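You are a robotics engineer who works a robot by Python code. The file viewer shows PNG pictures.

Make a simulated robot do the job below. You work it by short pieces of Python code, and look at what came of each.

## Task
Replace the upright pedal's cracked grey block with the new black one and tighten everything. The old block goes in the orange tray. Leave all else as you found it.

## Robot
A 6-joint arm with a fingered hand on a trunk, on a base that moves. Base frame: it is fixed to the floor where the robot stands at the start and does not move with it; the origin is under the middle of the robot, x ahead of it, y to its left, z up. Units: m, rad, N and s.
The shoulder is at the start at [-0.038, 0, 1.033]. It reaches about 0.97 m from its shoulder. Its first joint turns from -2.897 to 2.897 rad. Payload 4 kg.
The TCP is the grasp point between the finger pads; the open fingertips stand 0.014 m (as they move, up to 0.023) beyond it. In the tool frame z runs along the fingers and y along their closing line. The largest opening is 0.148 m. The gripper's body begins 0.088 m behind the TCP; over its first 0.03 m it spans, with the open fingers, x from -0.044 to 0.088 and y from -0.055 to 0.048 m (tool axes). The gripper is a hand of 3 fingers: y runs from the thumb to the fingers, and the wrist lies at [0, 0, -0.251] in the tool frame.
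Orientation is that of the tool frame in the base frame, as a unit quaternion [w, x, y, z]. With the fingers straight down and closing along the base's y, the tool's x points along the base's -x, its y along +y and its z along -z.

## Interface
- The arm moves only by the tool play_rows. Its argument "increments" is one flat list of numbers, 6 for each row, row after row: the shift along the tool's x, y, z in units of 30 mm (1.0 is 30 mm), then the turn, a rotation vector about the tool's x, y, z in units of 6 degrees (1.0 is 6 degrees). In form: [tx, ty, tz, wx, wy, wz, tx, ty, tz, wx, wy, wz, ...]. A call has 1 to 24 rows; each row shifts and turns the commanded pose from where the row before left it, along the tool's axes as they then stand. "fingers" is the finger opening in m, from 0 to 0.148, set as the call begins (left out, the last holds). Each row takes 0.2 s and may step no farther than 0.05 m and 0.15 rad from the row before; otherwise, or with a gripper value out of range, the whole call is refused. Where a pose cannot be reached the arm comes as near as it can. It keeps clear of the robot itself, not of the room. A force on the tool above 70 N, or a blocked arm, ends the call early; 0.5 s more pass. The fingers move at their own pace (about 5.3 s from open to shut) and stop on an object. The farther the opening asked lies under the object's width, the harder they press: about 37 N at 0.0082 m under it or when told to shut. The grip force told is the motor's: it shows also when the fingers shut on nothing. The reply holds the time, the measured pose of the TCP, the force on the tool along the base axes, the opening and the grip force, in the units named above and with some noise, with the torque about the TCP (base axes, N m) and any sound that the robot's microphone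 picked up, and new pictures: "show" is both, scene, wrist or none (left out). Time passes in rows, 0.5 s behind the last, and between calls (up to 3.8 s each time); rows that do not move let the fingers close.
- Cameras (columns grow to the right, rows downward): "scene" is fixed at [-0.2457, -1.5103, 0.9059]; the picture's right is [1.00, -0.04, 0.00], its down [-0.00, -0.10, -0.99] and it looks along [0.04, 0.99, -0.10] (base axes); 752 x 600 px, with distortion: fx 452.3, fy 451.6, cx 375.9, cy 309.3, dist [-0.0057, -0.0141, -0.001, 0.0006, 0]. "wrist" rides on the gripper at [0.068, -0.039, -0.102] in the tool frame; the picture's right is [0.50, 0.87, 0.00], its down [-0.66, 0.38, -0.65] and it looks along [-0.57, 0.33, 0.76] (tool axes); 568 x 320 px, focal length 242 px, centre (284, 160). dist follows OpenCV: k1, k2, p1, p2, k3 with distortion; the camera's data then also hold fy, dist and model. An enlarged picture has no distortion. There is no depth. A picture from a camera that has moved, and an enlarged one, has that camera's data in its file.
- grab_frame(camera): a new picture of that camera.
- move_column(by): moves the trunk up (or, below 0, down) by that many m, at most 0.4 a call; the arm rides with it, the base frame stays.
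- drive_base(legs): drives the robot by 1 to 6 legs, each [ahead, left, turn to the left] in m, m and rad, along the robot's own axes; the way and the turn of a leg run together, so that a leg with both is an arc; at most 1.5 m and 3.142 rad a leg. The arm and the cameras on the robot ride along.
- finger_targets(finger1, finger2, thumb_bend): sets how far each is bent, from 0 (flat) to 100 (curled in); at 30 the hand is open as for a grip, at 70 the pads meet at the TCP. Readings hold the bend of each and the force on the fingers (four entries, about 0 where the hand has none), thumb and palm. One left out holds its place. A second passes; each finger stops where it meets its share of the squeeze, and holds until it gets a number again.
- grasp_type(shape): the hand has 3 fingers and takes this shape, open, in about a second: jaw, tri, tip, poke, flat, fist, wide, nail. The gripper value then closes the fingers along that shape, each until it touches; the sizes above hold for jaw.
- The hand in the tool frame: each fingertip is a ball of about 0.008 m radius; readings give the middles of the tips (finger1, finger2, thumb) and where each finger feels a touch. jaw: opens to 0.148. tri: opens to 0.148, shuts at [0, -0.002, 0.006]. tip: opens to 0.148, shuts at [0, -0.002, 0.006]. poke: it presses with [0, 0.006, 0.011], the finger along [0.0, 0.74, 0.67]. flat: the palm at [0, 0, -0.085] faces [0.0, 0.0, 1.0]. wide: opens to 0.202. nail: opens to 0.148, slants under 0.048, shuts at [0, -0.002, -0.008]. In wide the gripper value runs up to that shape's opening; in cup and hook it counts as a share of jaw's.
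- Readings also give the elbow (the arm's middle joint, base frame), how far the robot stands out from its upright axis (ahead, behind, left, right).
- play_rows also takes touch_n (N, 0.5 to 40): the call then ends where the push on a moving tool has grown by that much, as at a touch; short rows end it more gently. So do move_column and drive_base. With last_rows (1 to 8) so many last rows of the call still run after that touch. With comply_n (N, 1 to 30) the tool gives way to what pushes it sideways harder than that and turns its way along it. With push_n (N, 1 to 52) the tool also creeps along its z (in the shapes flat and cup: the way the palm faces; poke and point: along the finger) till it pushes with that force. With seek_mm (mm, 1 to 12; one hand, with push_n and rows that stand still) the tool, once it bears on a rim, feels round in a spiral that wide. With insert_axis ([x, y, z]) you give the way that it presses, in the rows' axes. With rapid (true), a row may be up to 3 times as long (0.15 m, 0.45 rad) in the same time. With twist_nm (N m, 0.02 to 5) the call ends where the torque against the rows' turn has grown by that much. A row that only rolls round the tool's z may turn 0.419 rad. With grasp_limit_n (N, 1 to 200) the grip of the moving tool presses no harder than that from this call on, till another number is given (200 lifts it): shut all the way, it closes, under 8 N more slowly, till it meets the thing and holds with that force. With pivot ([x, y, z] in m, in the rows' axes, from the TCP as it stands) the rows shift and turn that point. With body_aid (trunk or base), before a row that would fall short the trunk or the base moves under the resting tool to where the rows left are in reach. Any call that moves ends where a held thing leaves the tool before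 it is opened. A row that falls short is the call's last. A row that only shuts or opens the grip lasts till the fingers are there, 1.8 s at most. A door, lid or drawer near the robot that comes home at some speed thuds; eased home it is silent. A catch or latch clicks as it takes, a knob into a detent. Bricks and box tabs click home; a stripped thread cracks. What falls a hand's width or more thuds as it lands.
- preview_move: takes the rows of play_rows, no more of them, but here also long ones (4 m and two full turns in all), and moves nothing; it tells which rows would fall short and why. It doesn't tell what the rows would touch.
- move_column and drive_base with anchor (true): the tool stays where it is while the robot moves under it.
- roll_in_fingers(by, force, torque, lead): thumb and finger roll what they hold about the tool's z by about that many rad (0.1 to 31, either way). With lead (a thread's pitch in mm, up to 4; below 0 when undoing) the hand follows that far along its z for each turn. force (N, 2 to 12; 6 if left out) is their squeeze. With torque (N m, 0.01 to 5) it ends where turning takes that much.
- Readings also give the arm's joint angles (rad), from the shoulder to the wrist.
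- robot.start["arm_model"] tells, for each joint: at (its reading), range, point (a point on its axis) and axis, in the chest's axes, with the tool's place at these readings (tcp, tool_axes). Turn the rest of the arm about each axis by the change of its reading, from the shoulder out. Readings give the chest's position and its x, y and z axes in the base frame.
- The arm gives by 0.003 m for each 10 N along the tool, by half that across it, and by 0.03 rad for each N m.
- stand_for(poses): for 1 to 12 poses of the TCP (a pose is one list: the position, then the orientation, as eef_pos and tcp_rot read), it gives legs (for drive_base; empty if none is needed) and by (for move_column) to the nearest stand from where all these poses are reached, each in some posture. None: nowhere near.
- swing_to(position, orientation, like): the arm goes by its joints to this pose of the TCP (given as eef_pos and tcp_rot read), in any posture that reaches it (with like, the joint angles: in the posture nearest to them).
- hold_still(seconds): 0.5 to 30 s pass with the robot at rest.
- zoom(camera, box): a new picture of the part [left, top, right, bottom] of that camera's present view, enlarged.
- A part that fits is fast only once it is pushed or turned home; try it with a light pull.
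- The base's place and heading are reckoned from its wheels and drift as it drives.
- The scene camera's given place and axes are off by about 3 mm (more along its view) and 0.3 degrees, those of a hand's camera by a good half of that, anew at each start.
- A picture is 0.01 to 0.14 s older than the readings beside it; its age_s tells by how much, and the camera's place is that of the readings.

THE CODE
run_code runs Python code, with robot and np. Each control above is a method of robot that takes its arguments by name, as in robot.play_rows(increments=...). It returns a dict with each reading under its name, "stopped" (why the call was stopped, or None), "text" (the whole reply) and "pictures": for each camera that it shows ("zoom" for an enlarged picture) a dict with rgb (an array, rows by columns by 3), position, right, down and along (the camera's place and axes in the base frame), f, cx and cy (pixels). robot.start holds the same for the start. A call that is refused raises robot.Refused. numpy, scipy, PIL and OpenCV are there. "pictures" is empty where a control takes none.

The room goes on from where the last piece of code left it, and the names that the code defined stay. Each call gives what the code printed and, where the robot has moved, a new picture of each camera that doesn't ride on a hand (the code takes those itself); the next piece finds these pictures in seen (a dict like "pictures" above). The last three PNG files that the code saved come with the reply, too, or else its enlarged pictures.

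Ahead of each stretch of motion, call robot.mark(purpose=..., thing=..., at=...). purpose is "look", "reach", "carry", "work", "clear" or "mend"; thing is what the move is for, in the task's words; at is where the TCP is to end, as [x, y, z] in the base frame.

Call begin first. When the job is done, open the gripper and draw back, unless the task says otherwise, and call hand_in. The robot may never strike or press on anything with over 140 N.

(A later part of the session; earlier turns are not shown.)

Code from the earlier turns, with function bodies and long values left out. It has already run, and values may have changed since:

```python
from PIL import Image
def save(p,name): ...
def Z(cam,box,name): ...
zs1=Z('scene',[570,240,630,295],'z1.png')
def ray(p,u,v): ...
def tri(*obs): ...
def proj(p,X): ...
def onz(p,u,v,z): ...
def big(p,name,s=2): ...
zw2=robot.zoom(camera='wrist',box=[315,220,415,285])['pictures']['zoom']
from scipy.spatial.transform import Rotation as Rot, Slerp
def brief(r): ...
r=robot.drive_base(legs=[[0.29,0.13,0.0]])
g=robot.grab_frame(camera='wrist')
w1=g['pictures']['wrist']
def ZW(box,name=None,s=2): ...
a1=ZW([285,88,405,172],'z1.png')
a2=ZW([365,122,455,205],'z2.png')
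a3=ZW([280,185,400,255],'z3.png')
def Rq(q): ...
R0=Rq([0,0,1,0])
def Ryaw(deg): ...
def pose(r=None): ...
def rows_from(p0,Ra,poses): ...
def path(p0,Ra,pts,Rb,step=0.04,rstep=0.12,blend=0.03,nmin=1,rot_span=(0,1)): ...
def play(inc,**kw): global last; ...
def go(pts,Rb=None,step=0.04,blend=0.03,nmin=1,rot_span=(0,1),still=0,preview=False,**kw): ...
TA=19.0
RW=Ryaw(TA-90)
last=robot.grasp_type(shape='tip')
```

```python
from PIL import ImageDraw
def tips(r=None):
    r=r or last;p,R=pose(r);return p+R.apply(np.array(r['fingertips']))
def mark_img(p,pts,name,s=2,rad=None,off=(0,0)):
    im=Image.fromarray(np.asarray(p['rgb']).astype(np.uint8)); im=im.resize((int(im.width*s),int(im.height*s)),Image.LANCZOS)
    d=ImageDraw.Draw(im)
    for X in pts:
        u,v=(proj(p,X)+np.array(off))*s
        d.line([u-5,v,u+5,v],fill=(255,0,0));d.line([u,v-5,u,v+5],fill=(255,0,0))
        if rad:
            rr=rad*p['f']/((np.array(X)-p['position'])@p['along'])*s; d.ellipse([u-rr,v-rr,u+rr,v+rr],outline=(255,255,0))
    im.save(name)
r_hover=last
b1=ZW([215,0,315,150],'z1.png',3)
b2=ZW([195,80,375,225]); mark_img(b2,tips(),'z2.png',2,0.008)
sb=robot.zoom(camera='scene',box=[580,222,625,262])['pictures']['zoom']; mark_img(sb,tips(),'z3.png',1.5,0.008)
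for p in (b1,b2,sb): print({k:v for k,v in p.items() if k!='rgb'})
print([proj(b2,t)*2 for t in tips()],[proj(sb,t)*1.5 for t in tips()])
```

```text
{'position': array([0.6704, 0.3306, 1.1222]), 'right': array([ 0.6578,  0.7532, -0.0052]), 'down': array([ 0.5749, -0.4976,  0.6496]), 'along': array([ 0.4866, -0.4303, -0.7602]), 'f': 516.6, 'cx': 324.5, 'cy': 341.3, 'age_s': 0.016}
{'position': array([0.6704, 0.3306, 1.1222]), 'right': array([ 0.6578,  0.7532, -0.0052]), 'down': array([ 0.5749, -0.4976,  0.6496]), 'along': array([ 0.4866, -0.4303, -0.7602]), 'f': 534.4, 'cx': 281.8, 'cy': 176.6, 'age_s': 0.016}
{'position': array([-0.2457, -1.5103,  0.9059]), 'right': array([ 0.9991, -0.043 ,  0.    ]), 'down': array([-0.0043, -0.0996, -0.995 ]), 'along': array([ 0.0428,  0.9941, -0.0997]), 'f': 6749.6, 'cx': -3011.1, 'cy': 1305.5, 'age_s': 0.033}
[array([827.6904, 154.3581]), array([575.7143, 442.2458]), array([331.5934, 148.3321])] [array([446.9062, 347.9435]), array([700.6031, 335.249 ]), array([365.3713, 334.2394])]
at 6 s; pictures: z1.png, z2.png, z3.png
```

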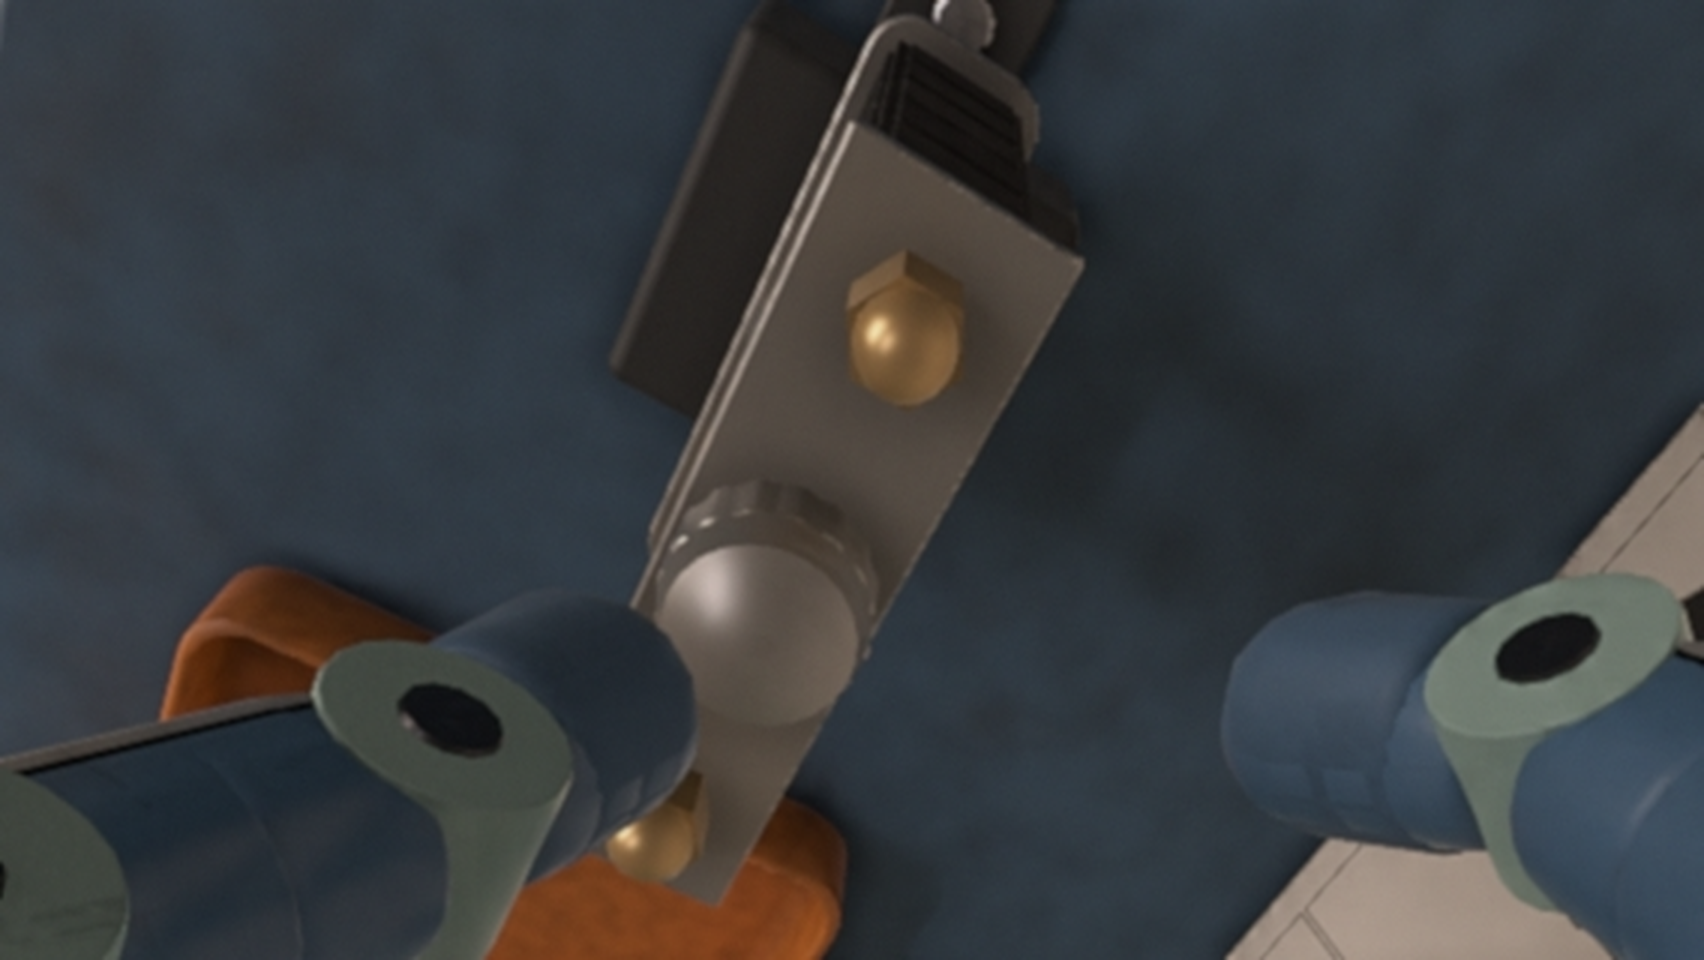

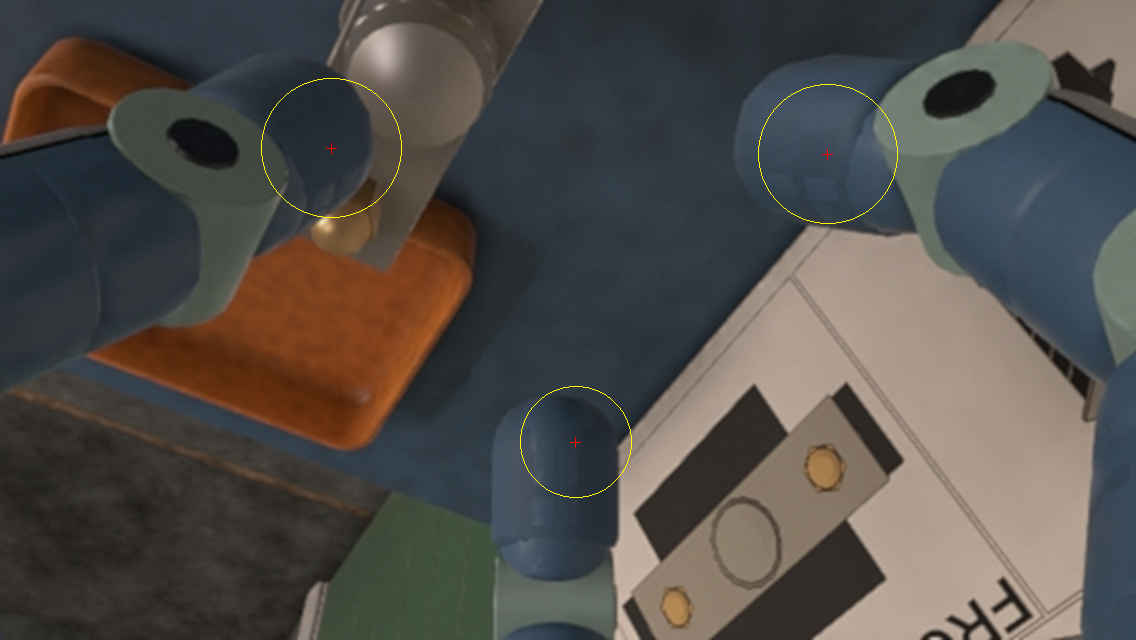

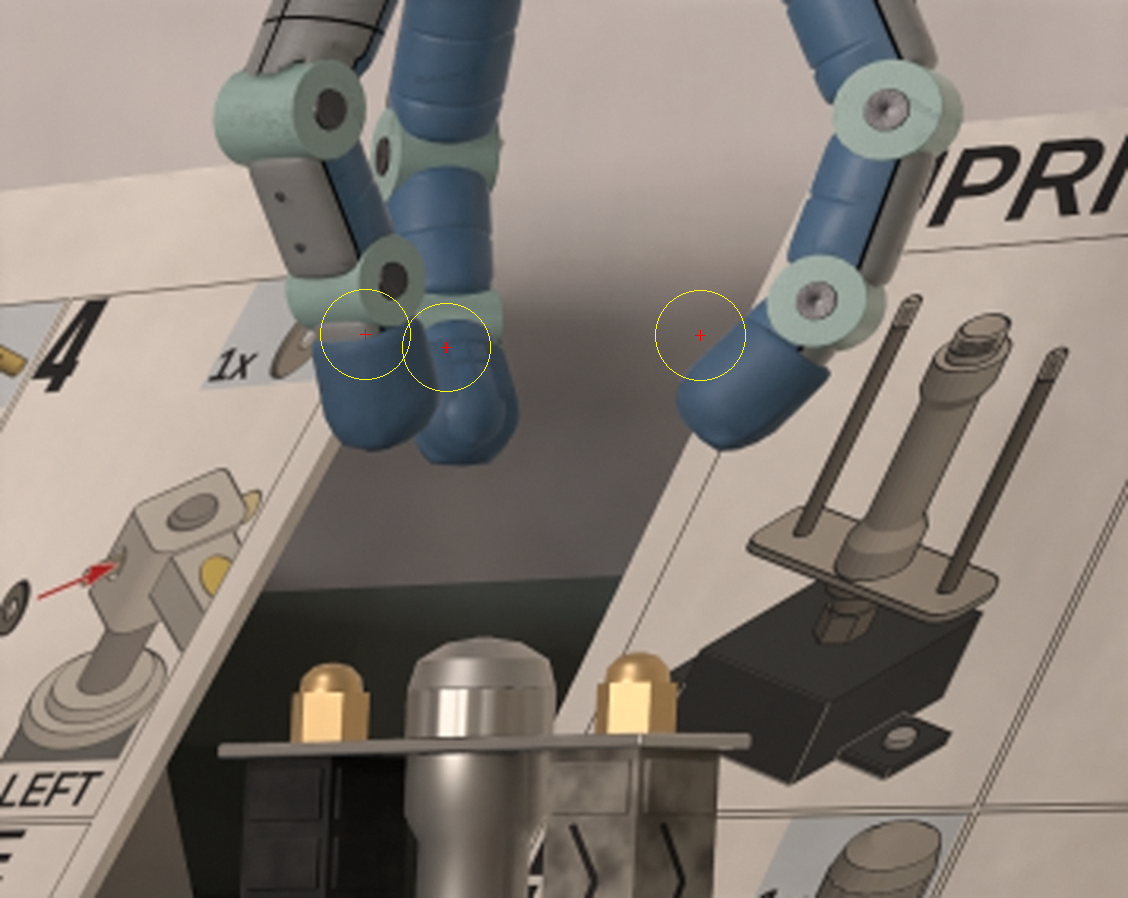

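```python
SOFF=np.array([20/1.5/6749.6,68/1.5/6749.6])
WPOS=np.array([0.0029,0,0]); WROT=np.zeros(3)
def cs(p):
    q=dict(p);q['cx']=p['cx']+SOFF[0]*p['f'];q['cy']=p['cy']+SOFF[1]*p['f'];return q
def cw(p,wp=None,wr=None):
    wp=WPOS if wp is None else wp; wr=WROT if wr is None else wr
    q=dict(p);M=np.array([p['right'],p['down'],p['along']]).T
    q['position']=np.array(p['position'])+M@wp;M2=M@Rot.from_rotvec(wr).as_matrix()
    q['right'],q['down'],q['along']=M2.T;return q
nB=tri((cs(sb),331/1.5,693/1.5),(cw(b1),905/3,345/3))
nG=tri((cs(sb),637/1.5,683/1.5),(cw(b1),652/3,838/3))
cp=tri((cs(sb),482/1.5,657/1.5),(cw(b1),758/3,635/3))
print(nB,nG,cp,sep='\n')
print('nutG wrist-wrist',tri((cw(a2),594/2,548/2),(cw(b1),652/3,838/3)))
print('corner G far ww',tri((cw(a2),495/2,544/2),(cw(b1),720/3,905/3)))
print('corner G far sw',tri((cs(sb),751/1.5,734/1.5),(cw(b1),720/3,905/3)))
print('corner B near sw',tri((cs(sb),218/1.5,744/1.5),(cw(b1),852/3,124/3)))
print('base corner ww',tri((cw(a2),485/2,137/2),(cw(b1),613/3,366/3)),tri((cw(a2),690/2,168/2),(cw(b1),752/3,22/3)))
zp=0.9565
cn=[onz(cw(b1),u/3,v/3,zp) for u,v in [(852,124),(1084,264),(720,905)]];print(cn,np.linalg.norm(cn[0]-cn[1]),np.linalg.norm(cn[2]-cn[1]),np.degrees(np.arctan2(*(cn[1]-cn[2])[[1,0]]))-90,(cn[0]+cn[2])/2)
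```

```text
(array([0.7044, 0.2949, 0.963 ]), [0.0007982129863361673, 0.0007982129863363273])
(array([0.7262, 0.2321, 0.9628]), [0.0004359301674170618, 0.00043593016741718993])
(array([0.715 , 0.2638, 0.9682]), [0.0008975516372651674, 0.0008975516372655647])
nutG wrist-wrist (array([0.7256, 0.2336, 0.9649]), [0.0004067950679325286, 0.00040679506793253313])
corner G far ww (array([0.742 , 0.2259, 0.9545]), [0.000299791175546372, 0.00029979117554629337])
corner G far sw (array([0.7427, 0.2249, 0.9536]), [0.0006958097664523548, 0.0006958097664522678])
corner B near sw (array([0.688 , 0.3028, 0.9541]), [0.0007974353938135344, 0.0007974353938135921])
base corner ww (array([0.6969, 0.2284, 0.8488]), [0.000963563904781733, 0.0009635639047816903]) (array([0.6778, 0.2825, 0.8489]), [0.0006859201898438492, 0.0006859201898439791])
[array([0.6871, 0.3036, 0.9565]), array([0.7109, 0.3124, 0.9565]), array([0.7409, 0.2273, 0.9565])] 0.025469260078207656 0.09026317002218466 19.37074821767405 [0.714  0.2654 0.9565]
at 6 s; pictures: none, as the robot has not moved
```

```python
WPOS=np.array([0.0029,0.0013,0])
CAP=np.array([0.7155,0.2636]); ZP=0.954
robot.mark(purpose='reach',thing="upright pedal's cap",at=[CAP[0],CAP[1],0.972])
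go([[CAP[0],CAP[1],0.988]],RW,step=0.015,fingers=0.034); brief(last)
r_c2=last
c1=ZW([200,20,370,200]); mark_img(cw(c1),tips(),'z1.png',3,0.008)
sc=robot.zoom(camera='scene',box=[580,230,620,262])['pictures']['zoom']; mark_img(cs(sc),tips(),'z2.png',1.5,0.008)
```

```text
stopped None | time_s 7.7 | eef_pos [0.7151, 0.2615, 0.9894] | tcp_rot [0.002, 0.582, 0.813, 0.002] | contact_force [-0.4, -0.3, -0.2] | moment [-0.04, 0.0, 0.03] | grip_width 0.0339 | grip_force 0.0 | bend [62.0, 62.0, 61.0] | finger forces [0.0, 0.0, 0.0, 0.0, 0.0, 0.0] | fingertips [[0.0211, 0.0122, 0.0057], [-0.0217, 0.0116, 0.0051], [-0.0004, -0.0239, 0.0064]] | joint angles [-0.316, 0.159, 0.0, 1.744, -0.068, 1.059, 0.009] |
at 8 s; pictures: scene, z1.png, z2.png
```

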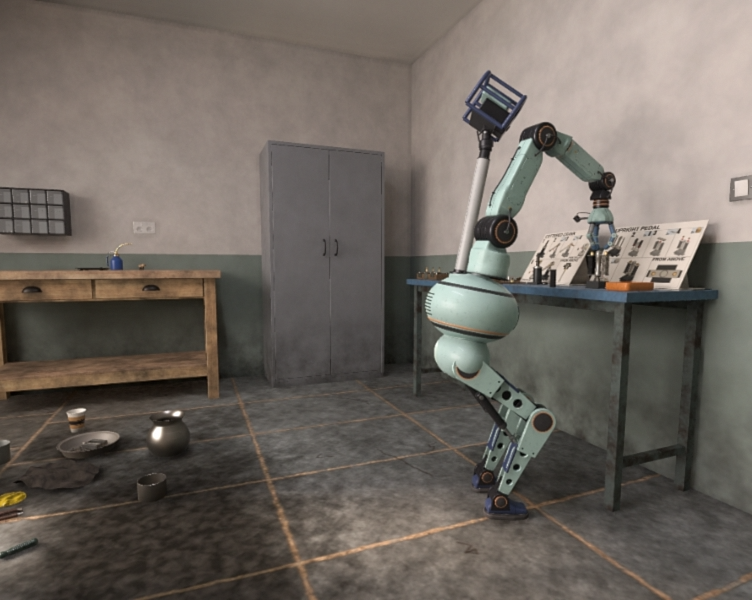

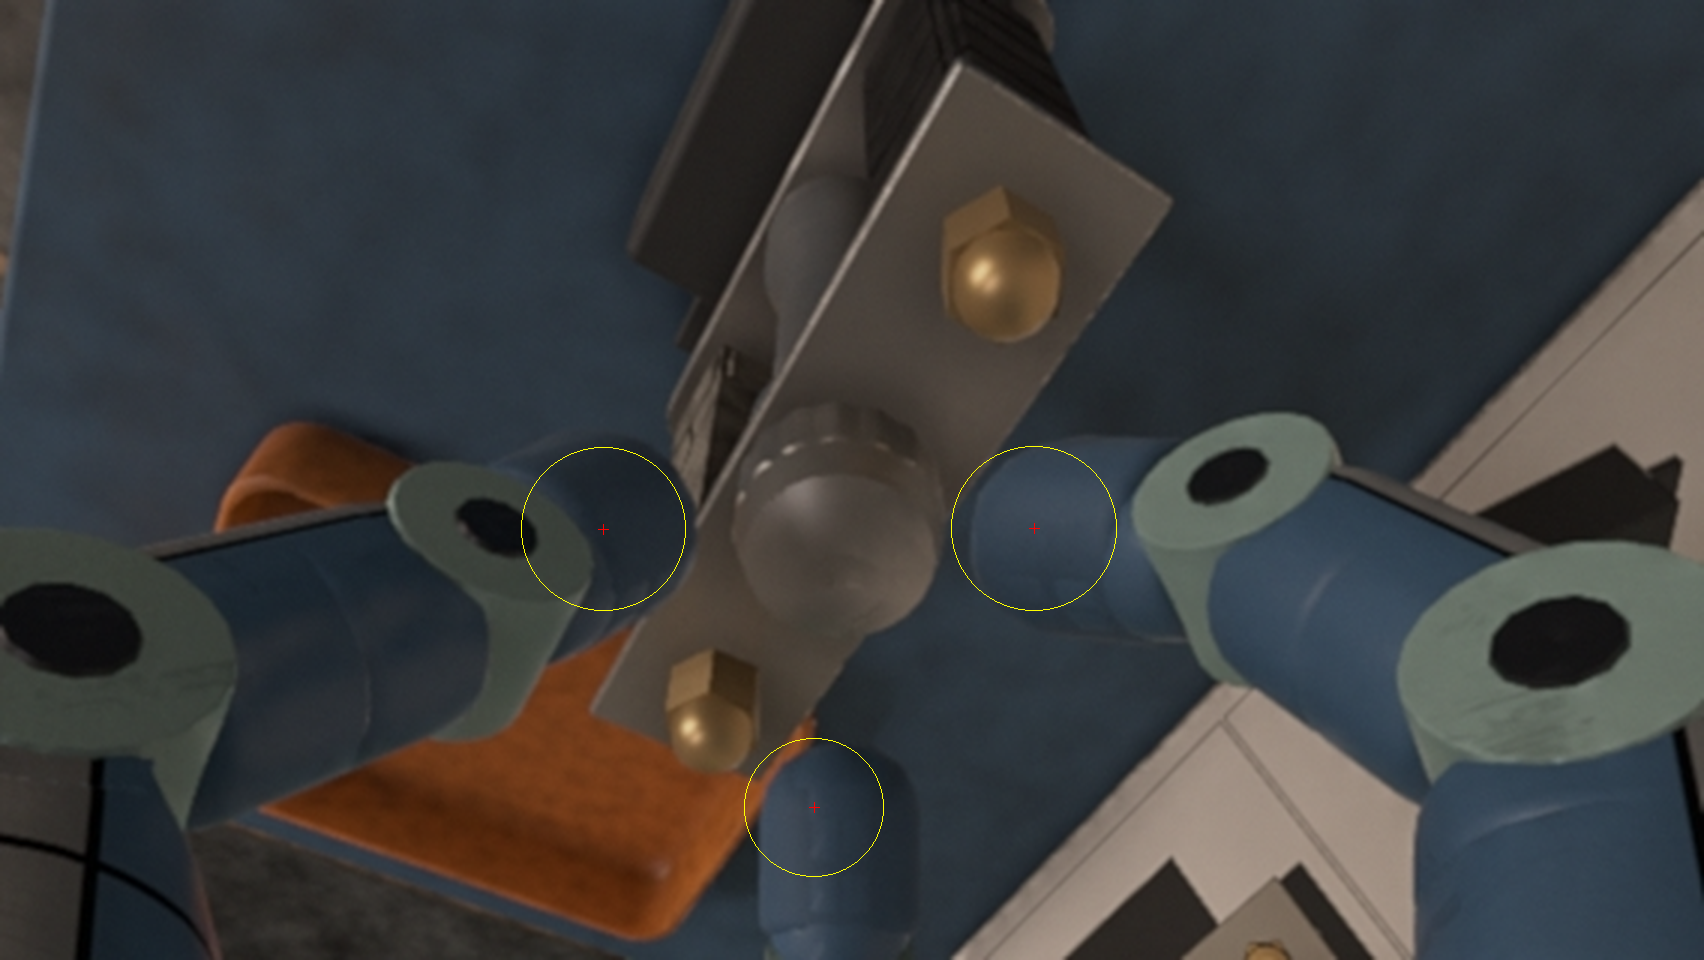

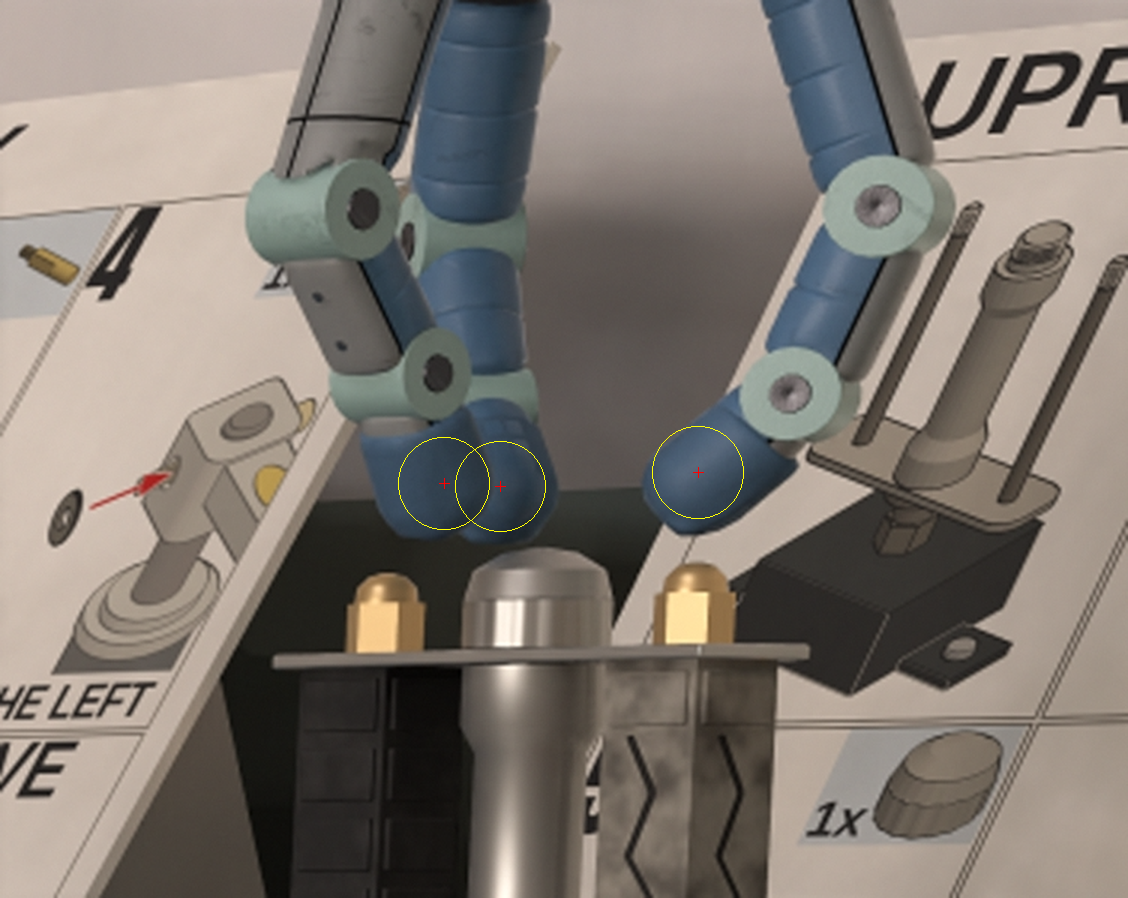

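```python
for i in range(3):
    p=robot.grab_frame(camera='wrist')['pictures']['wrist']; print(p['position'],p['along'],p['right'],p['age_s'])
def cam_in_tool(p,r):
    P,R=pose(r);return R.inv().apply(np.array(p['position'])-P),R.inv().apply(np.array([p['right'],p['down'],p['along']]))
print(cam_in_tool(zw2,robot.start))
print(cam_in_tool(r_hover['pictures']['wrist'],r_hover))
print(cam_in_tool(b1,r_hover))
print(cam_in_tool(c1,r_c2))
print(robot.preview_move(increments=[0]*6))
print(tips())
```

```text
[0.6551 0.3135 1.0914] [ 0.4957 -0.4297 -0.7547] [0.6576 0.7533 0.0029] 0.02
[0.6551 0.3135 1.0914] [ 0.4957 -0.4297 -0.7547] [0.6576 0.7533 0.0029] 0.02
[0.6551 0.3135 1.0914] [ 0.4957 -0.4297 -0.7547] [0.6576 0.7533 0.0029] 0.02
(array([ 0.0683, -0.0387, -0.1011]), array([[ 0.499 ,  0.8666, -0.0002],
       [-0.6553,  0.3771, -0.6544],
       [-0.567 ,  0.3267,  0.7562]]))
(array([ 0.0674, -0.0413, -0.1018]), array([[ 0.5009,  0.8655,  0.0026],
       [-0.6539,  0.3805, -0.654 ],
       [-0.567 ,  0.3258,  0.7564]]))
(array([ 0.0674, -0.0413, -0.1018]), array([[ 0.5009,  0.8655,  0.0026],
       [-0.6539,  0.3805, -0.654 ],
       [-0.567 ,  0.3258,  0.7564]]))
(array([ 0.0685, -0.0395, -0.1023]), array([[ 0.5011,  0.8653,  0.0015],
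       [-0.6547,  0.3802, -0.6533],
       [-0.5659,  0.3265,  0.7571]]))
{'stopped': None, 'text': 'every row is in reach\nfingertips at the last pose, as now bent (base frame): [[0.719, 0.287, 0.983], [0.733, 0.247, 0.984], [0.692, 0.255, 0.982]]', 'every row is in reach': '', 'fingertips at the last pose, as now bent (base frame)': [[0.719, 0.287, 0.983], [0.733, 0.247, 0.984], [0.692, 0.255, 0.982]], 'pictures': {}}
[[0.7199 0.2854 0.9837]
 [0.7331 0.2447 0.9844]
 [0.6926 0.2534 0.9829]]
at 8 s; pictures: scene
```

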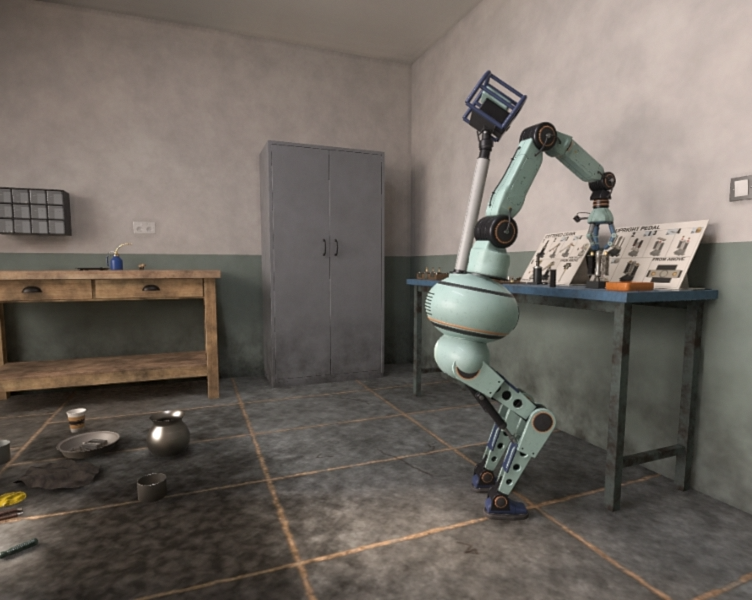

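```python
CM=np.array([0.068,-0.03926,-0.102])
CA=np.array([[0.5,0.8660,0],[-0.6550,0.3782,-0.6542],[-0.5666,0.3271,0.7563]])
def tool_from_cam(p):
    M=np.array([p['right'],p['down'],p['along']]).T
    R=Rot.from_matrix(M@CA);return np.array(p['position'])-R.apply(CM),R
def intool(p):
    q=dict(p);q['position']=CM;q['right'],q['down'],q['along']=CA;return q
def ideal_tips(w):
    r=w/2+0.008;return np.array([[r*.866,r/2,.006],[-r*.866,r/2,.006],[0,-r,.006]])
for p,r in ((zw2,robot.start),(b1,r_hover),(c1,r_c2)):
    P,R=tool_from_cam(p);print(P,r['eef_pos'],np.degrees((R*RW.inv()).as_rotvec()),np.degrees((Rq(r['tcp_rot'])*RW.inv()).as_rotvec()))
for wp in ([0,0,0],[0.0012,0.001,0]):
    wp=np.array(wp,float)
    print(wp)
    print([proj(cw(intool(b2),wp),t)*2 for t in ideal_tips(0.05)],'obs (812,143),(555,452),(297,137)')
    print([proj(cw(intool(c1),wp),t)*3 for t in ideal_tips(0.034)],'obs (1058,530),(838,822),(610,527)')
    for n,ub,uc,z in [('Bn',(852,124),(960,63),0),('Bf',(1084,264),(1172,202),0),('nB',(905,345),(1005,280),.009),('nG',(652,838),(712,725),.009),('cap',(758,635),(838,552),.014)]:
        print(n,onz(cw(b1,wp),ub[0]/3,ub[1]/3,ZP+z),onz(cw(c1,wp),uc[0]/3,uc[1]/3,ZP+z))
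```

```text
[ 0.3433 -0.2018  1.1367] [0.3435, -0.2023, 1.1376] [ 0.0139 -0.0172 70.9325] [ 0.  0. 71.]
[0.7287 0.279  1.0197] [0.7306, 0.2803, 1.0199] [ 0.0044  0.459  -0.1347] [ 0.1064  0.3465 -0.1953]
[0.7146 0.2619 0.9896] [0.7151, 0.2615, 0.9894] [ 0.0377 -0.2153 -0.1195] [ 0.0535 -0.3197 -0.1953]
[0. 0. 0.]
[array([813.4304, 145.6247]), array([563.5942, 447.8422]), array([313.7566, 145.6059])] obs (812,143),(555,452),(297,137)
[array([1070.5066,  532.4165]), array([846.5927, 812.7656]), array([622.6772, 532.3995])] obs (1058,530),(838,822),(610,527)
Bn [0.6854 0.301  0.954 ] [0.6867 0.301  0.954 ]
Bf [0.7096 0.3099 0.954 ] [0.7114 0.3095 0.954 ]
nB [0.7017 0.2932 0.963 ] [0.7032 0.2931 0.963 ]
nG [0.7239 0.2304 0.963 ] [0.7251 0.2297 0.963 ]
cap [0.7123 0.262  0.968 ] [0.7138 0.2615 0.968 ]
[0.0012 0.001  0.    ]
[array([802.94  , 136.8818]), array([555.3006, 440.9303]), array([303.2661, 136.8631])] obs (812,143),(555,452),(297,137)
[array([1058.096 ,  522.0733]), array([836.22  , 804.1209]), array([610.2665, 522.0564])] obs (1058,530),(838,822),(610,527)
Bn [0.6868 0.3012 0.954 ] [0.6882 0.3014 0.954 ]
Bf [0.7111 0.3103 0.954 ] [0.713  0.3099 0.954 ]
nB [0.7032 0.2934 0.963 ] [0.7048 0.2934 0.963 ]
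nG [0.7255 0.2304 0.963 ] [0.7268 0.2297 0.963 ]
cap [0.7139 0.2622 0.968 ] [0.7154 0.2616 0.968 ]
at 8 s; pictures: none, as the robot has not moved
```

```python
WPOS=np.array([0.0011,0,0])
RC=RW   # nominal commanded orientation
def rel(d,n=1,yaw=0.0,still=0,pre=0,**kw):
    """shift d in base axes, turn yaw (deg, ccw from above), over n rows"""
    global RC
    ps=[(np.zeros(3),RC)]*pre+[(np.array(d,float)*(i+1)/n,Rot.from_euler('z',yaw*(i+1)/n,degrees=True)*RC) for i in range(n)]
    inc=rows_from(np.zeros(3),RC,ps)+[0.0]*6*still
    r=play(inc,**kw);RC=ps[-1][1];return r
def views(wbox=[200,60,370,220],sbox=[580,232,620,264],ws=2.5):
    w=ZW(wbox,'z1.png',ws)
    s=robot.zoom(camera='scene',box=sbox)['pictures']['zoom'];big(s,'z2.png',1.5);return w,s
rel([-0.0007,0.0009,-0.016],n=4,touch_n=5); brief(last)
if not last['stopped']:
    rel([0,0,0],n=3,fingers=0.0,grasp_limit_n=12); print(last['text'])
d1,sd1=views()
```

```text
stopped None | time_s 8.8 | eef_pos [0.714, 0.2639, 0.9722] | tcp_rot [0.002, 0.581, 0.814, 0.002] | contact_force [0.5, -0.5, -0.7] | moment [-0.01, 0.03, 0.02] | grip_width 0.0333 | grip_force 0.1 | bend [61.0, 61.0, 61.0] | finger forces [0.1, 0.0, 0.0, 0.1, 0.0, 0.0] | fingertips [[0.0222, 0.0129, 0.0058], [-0.0227, 0.0135, 0.0057], [0.0006, -0.0252, 0.0058]] | joint angles [-0.319, 0.176, 0.0, 1.77, -0.07, 1.018, 0.014] | 
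time_s: 10.4
eef_pos: [0.7141, 0.2637, 0.9726]
tcp_rot: [0.002, 0.582, 0.813, 0.002]
contact_force: [-0.2, -0.8, 0.3]
mean force: [0.1, -0.49, 0.54]
moment: [-0.03, 0.02, -0.04]
grip_width: 0.017
grip_force: 8.6
shape: tip
bend: [66.0, 65.0, 65.0]
finger forces: [6.2, 8.1, 0.1, 0.1, 7.0, 0.0]
fingertips: [[0.0138, 0.0077, 0.0059], [-0.0162, 0.0089, 0.0061], [-0.0006, -0.0156, 0.0061]]
touch: [[0.0088, 0.0048, 0.0072], [-0.0116, 0.0063, 0.008], [-0.001, -0.0108, 0.0085]]
joint angles: [-0.319, 0.175, 0.0, 1.77, -0.07, 1.019, 0.014]
elbow: [0.4157, 0.162, 1.3687]
joints allow a turn about the tool's z of: [2.967, -2.967]
trunk travel left (down, up): [-0.184, 0.133]
robot x, y, heading: [0.2905, 0.1296, -0.004]
stands out: [0.475, 0.312, 0.349, 0.26]
chest position: [0.2228, 0.1309, 1.0388]
chest axes: [[0.9828, -0.0057, -0.1845], [0.0058, 1.0, 0.0001], [0.1845, -0.0011, 0.9828]]
at 10 s; pictures: scene, z1.png, z2.png
```

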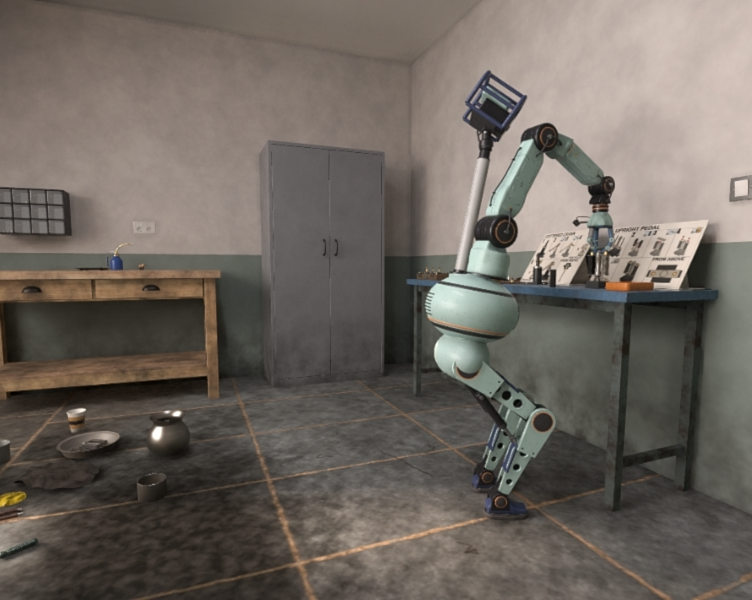

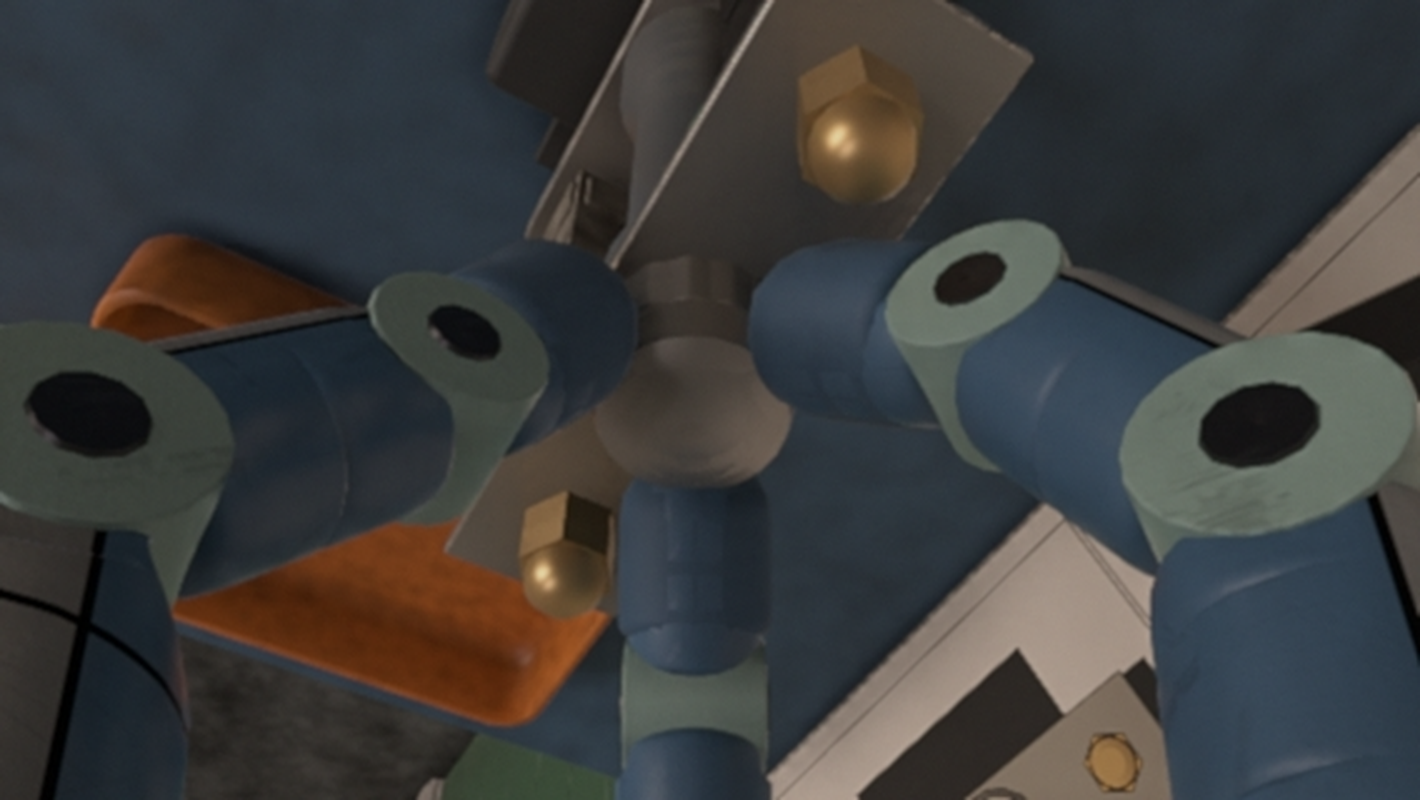

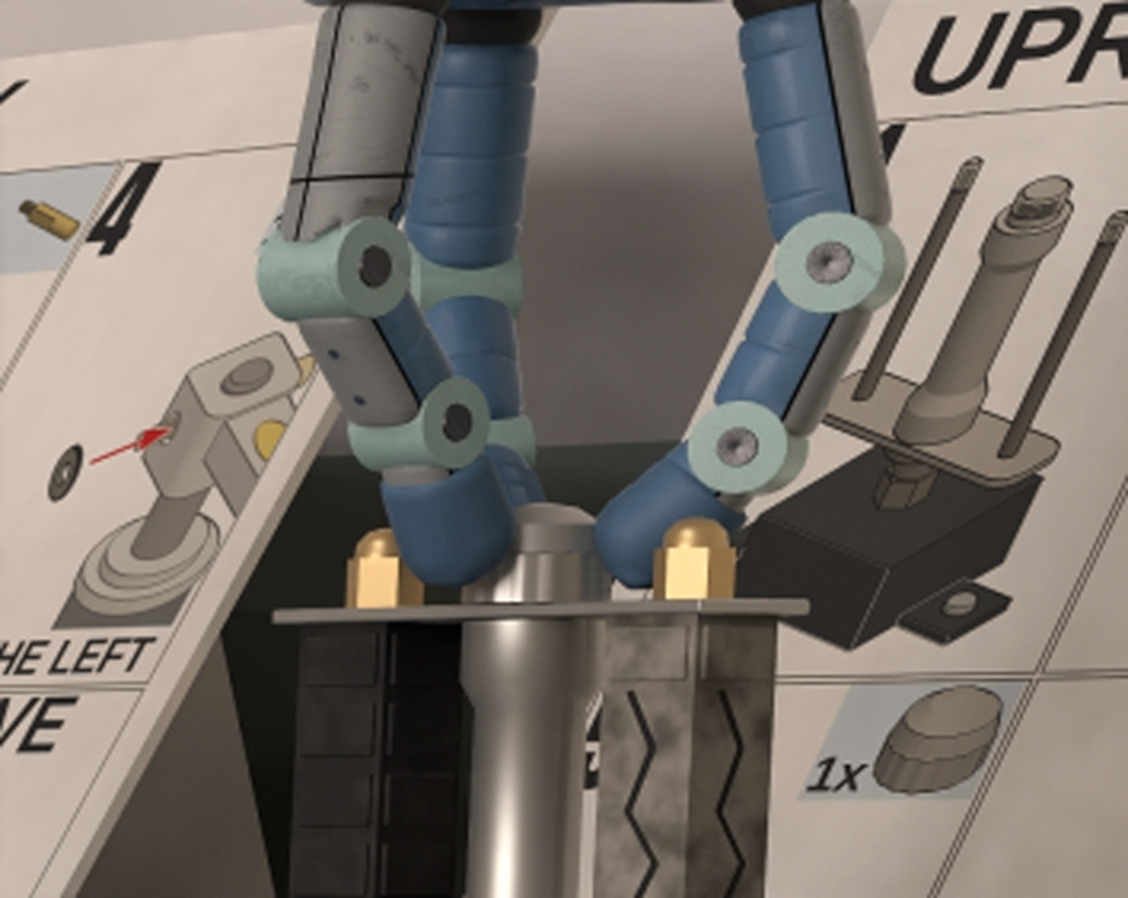

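```python
robot.mark(purpose='work',thing="upright pedal's cap",at=[0.714,0.2635,0.973])
k0=ZW([255,105,310,165],'z3.png',2)
last=robot.roll_in_fingers(by=-0.2,force=10,lead=-1.0); print(last['text'])
k1=ZW([255,105,310,165],'z1.png',2)
s=robot.zoom(camera='scene',box=[580,232,620,264])['pictures']['zoom'];big(s,'z2.png',1.5)
```

```text
time_s: 13.6
eef_pos: [0.7141, 0.2641, 0.9726]
tcp_rot: [0.003, 0.494, 0.869, 0.0]
contact_force: [0.2, 1.0, -0.2]
mean force: [0.0, -0.95, -0.07]
moment: [0.0, 0.04, 0.0]
grip_width: 0.0254
grip_force: 0.0
shape: tip
bend: [64.0, 62.0, 63.0]
finger forces: [0.2, 0.0, 0.0, 0.0, 0.0, 0.0]
fingertips: [[0.017, 0.0102, 0.0057], [-0.0188, 0.0109, 0.0065], [-0.0004, -0.0201, 0.0072]]
joint angles: [-0.319, 0.175, 0.0, 1.77, -0.07, 1.018, -0.192]
elbow: [0.4157, 0.162, 1.3687]
trunk travel left (down, up): [-0.184, 0.133]
robot x, y, heading: [0.2905, 0.1296, -0.004]
stands out: [0.481, 0.312, 0.349, 0.26]
chest position: [0.2228, 0.131, 1.0388]
chest axes: [[0.9828, -0.0057, -0.1845], [0.0058, 1.0, 0.0], [0.1845, -0.0011, 0.9828]]
fingers rolled: -0.209
strokes: 1
at 14 s; pictures: scene, z3.png, z1.png, z2.png
```

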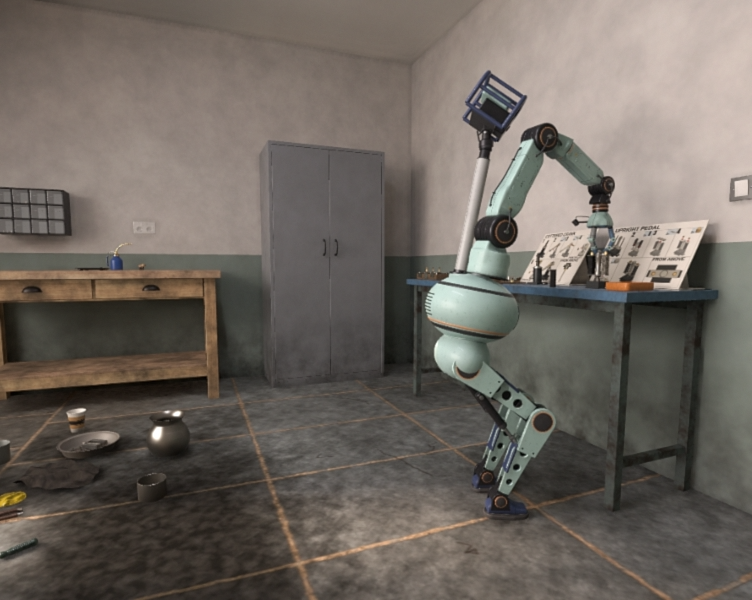

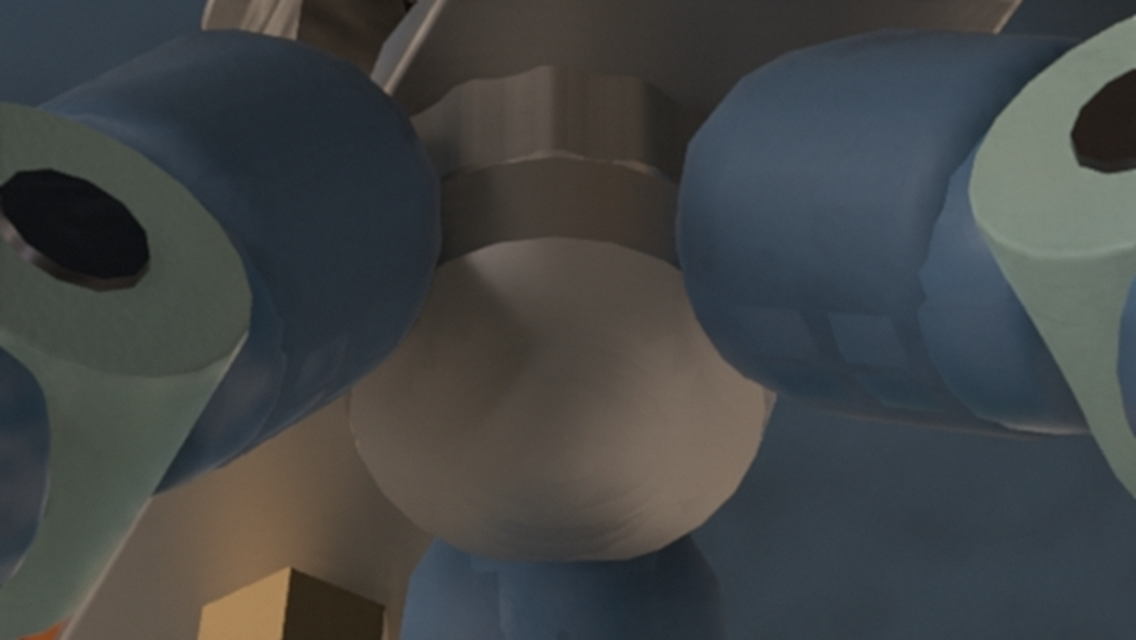

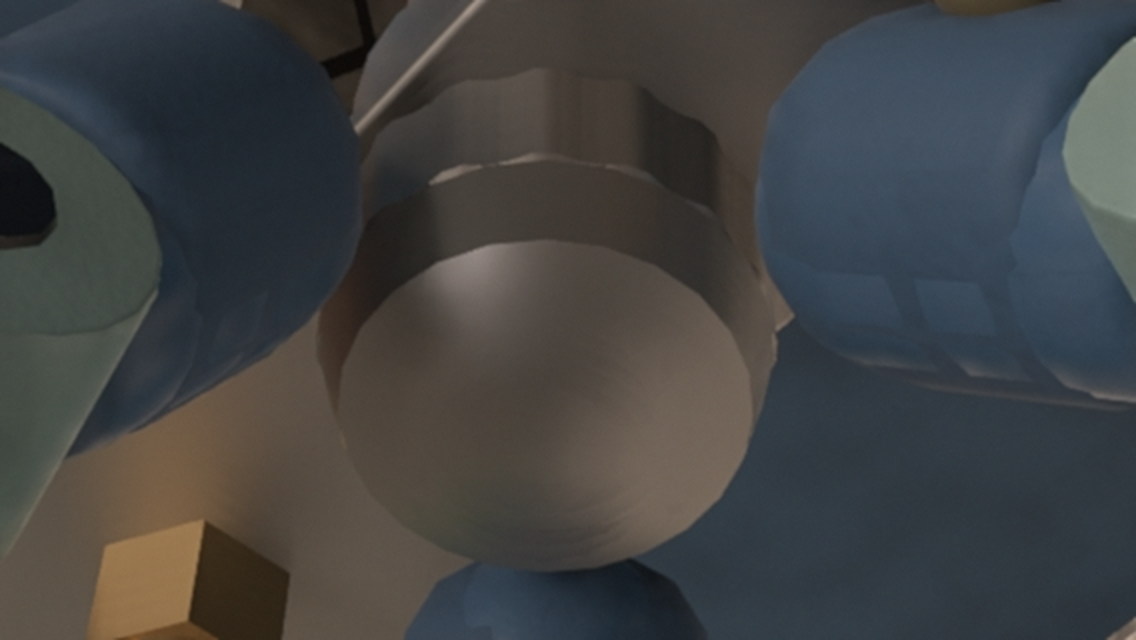

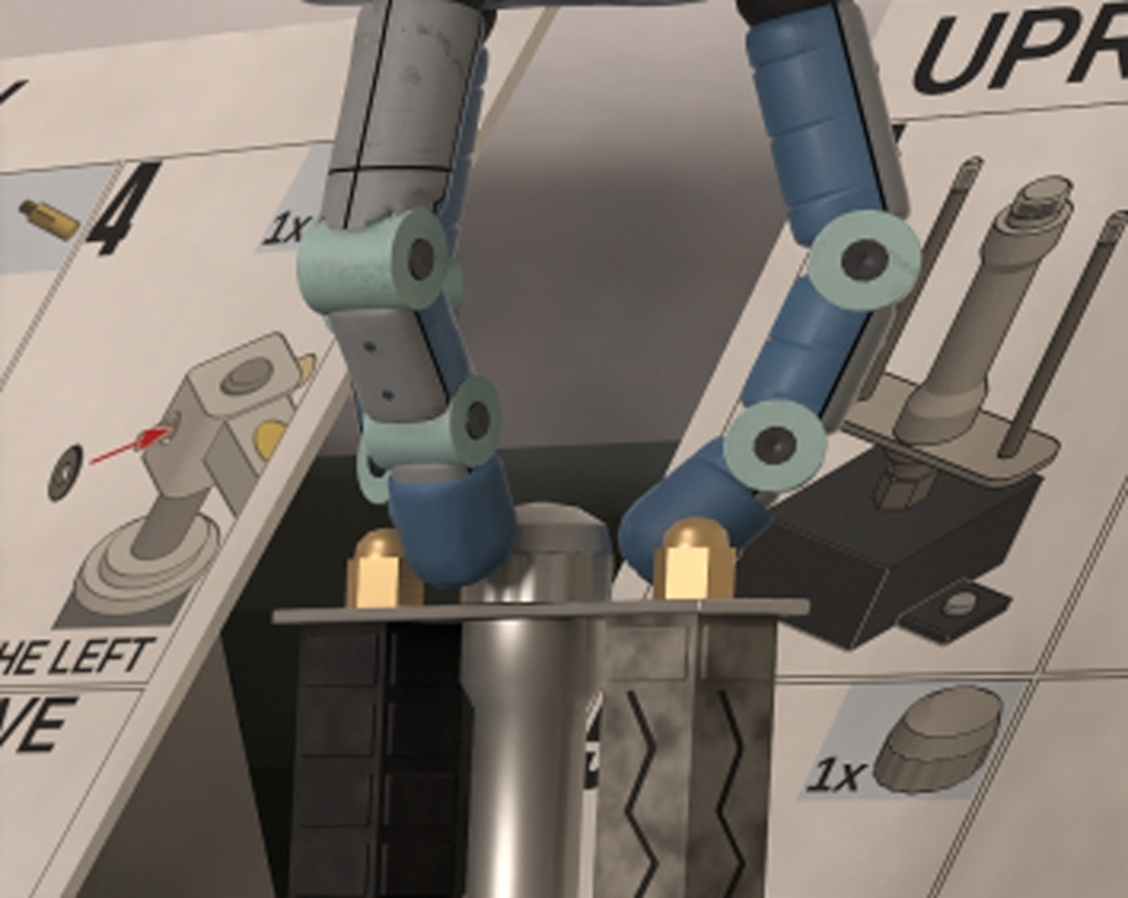

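```python
def tz(p,u,v,z):
    return onz(cw(intool(p)),u,v,z)
print(tz(k1,545/2,400/2,0.0038),tz(k0,562/2,396/2,0.0038))
print(tz(k1,545/2,240/2,0.0038),tz(k1,338/2,402/2,0.0038),tz(k1,752/2,402/2,0.0038))
def yaw_of(r=None):
    return np.degrees((pose(r)[1]*R0.inv()).as_rotvec())
print(yaw_of())
RC=Ryaw(-71+11.8)
rel([-0.0002,-0.0005,0.0035],n=1)
rel([0,0,0],n=1,fingers=0.0,grasp_limit_n=8); print(last['text'])
k2=ZW([255,105,310,165],'z1.png',2)
s=robot.zoom(camera='scene',box=[580,232,620,264])['pictures']['zoom'];big(s,'z2.png',1.5)
```

```text
[-0.0008 -0.0006  0.0038] [-0.0002  0.0001  0.0038]
[ 0.0076 -0.0053  0.0038] [-0.0062 -0.0096  0.0038] [0.0044 0.0086 0.0038]
[  0.      -0.3597 -59.2336]
time_s: 15.3
eef_pos: [0.713, 0.2655, 0.9764]
tcp_rot: [0.003, 0.495, 0.869, 0.0]
contact_force: [-0.1, -0.4, 2.1]
mean force: [0.27, -0.15, 0.35]
moment: [-0.04, -0.04, -0.02]
grip_width: 0.0164
grip_force: 5.3
shape: tip
bend: [67.0, 65.0, 66.0]
finger forces: [3.8, 5.6, 0.0, 0.1, 5.1, 0.1]
fingertips: [[0.0132, 0.0088, 0.0045], [-0.0144, 0.0091, 0.0057], [-0.0004, -0.0159, 0.0061]]
touch: [[0.0079, 0.0061, 0.0072], [-0.01, 0.0058, 0.0073], [-0.0011, -0.0103, 0.0069]]
joint angles: [-0.319, 0.171, 0.0, 1.765, -0.07, 1.026, -0.192]
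elbow: [0.4138, 0.1606, 1.3734]
joints allow a turn about the tool's z of: [3.142, -2.793]
trunk travel left (down, up): [-0.184, 0.133]
robot x, y, heading: [0.2905, 0.1296, -0.004]
stands out: [0.478, 0.312, 0.349, 0.26]
chest position: [0.2228, 0.1309, 1.0388]
chest axes: [[0.9828, -0.0057, -0.1844], [0.0059, 1.0, 0.0001], [0.1844, -0.0012, 0.9828]]
at 15 s; pictures: scene, z1.png, z2.png
```

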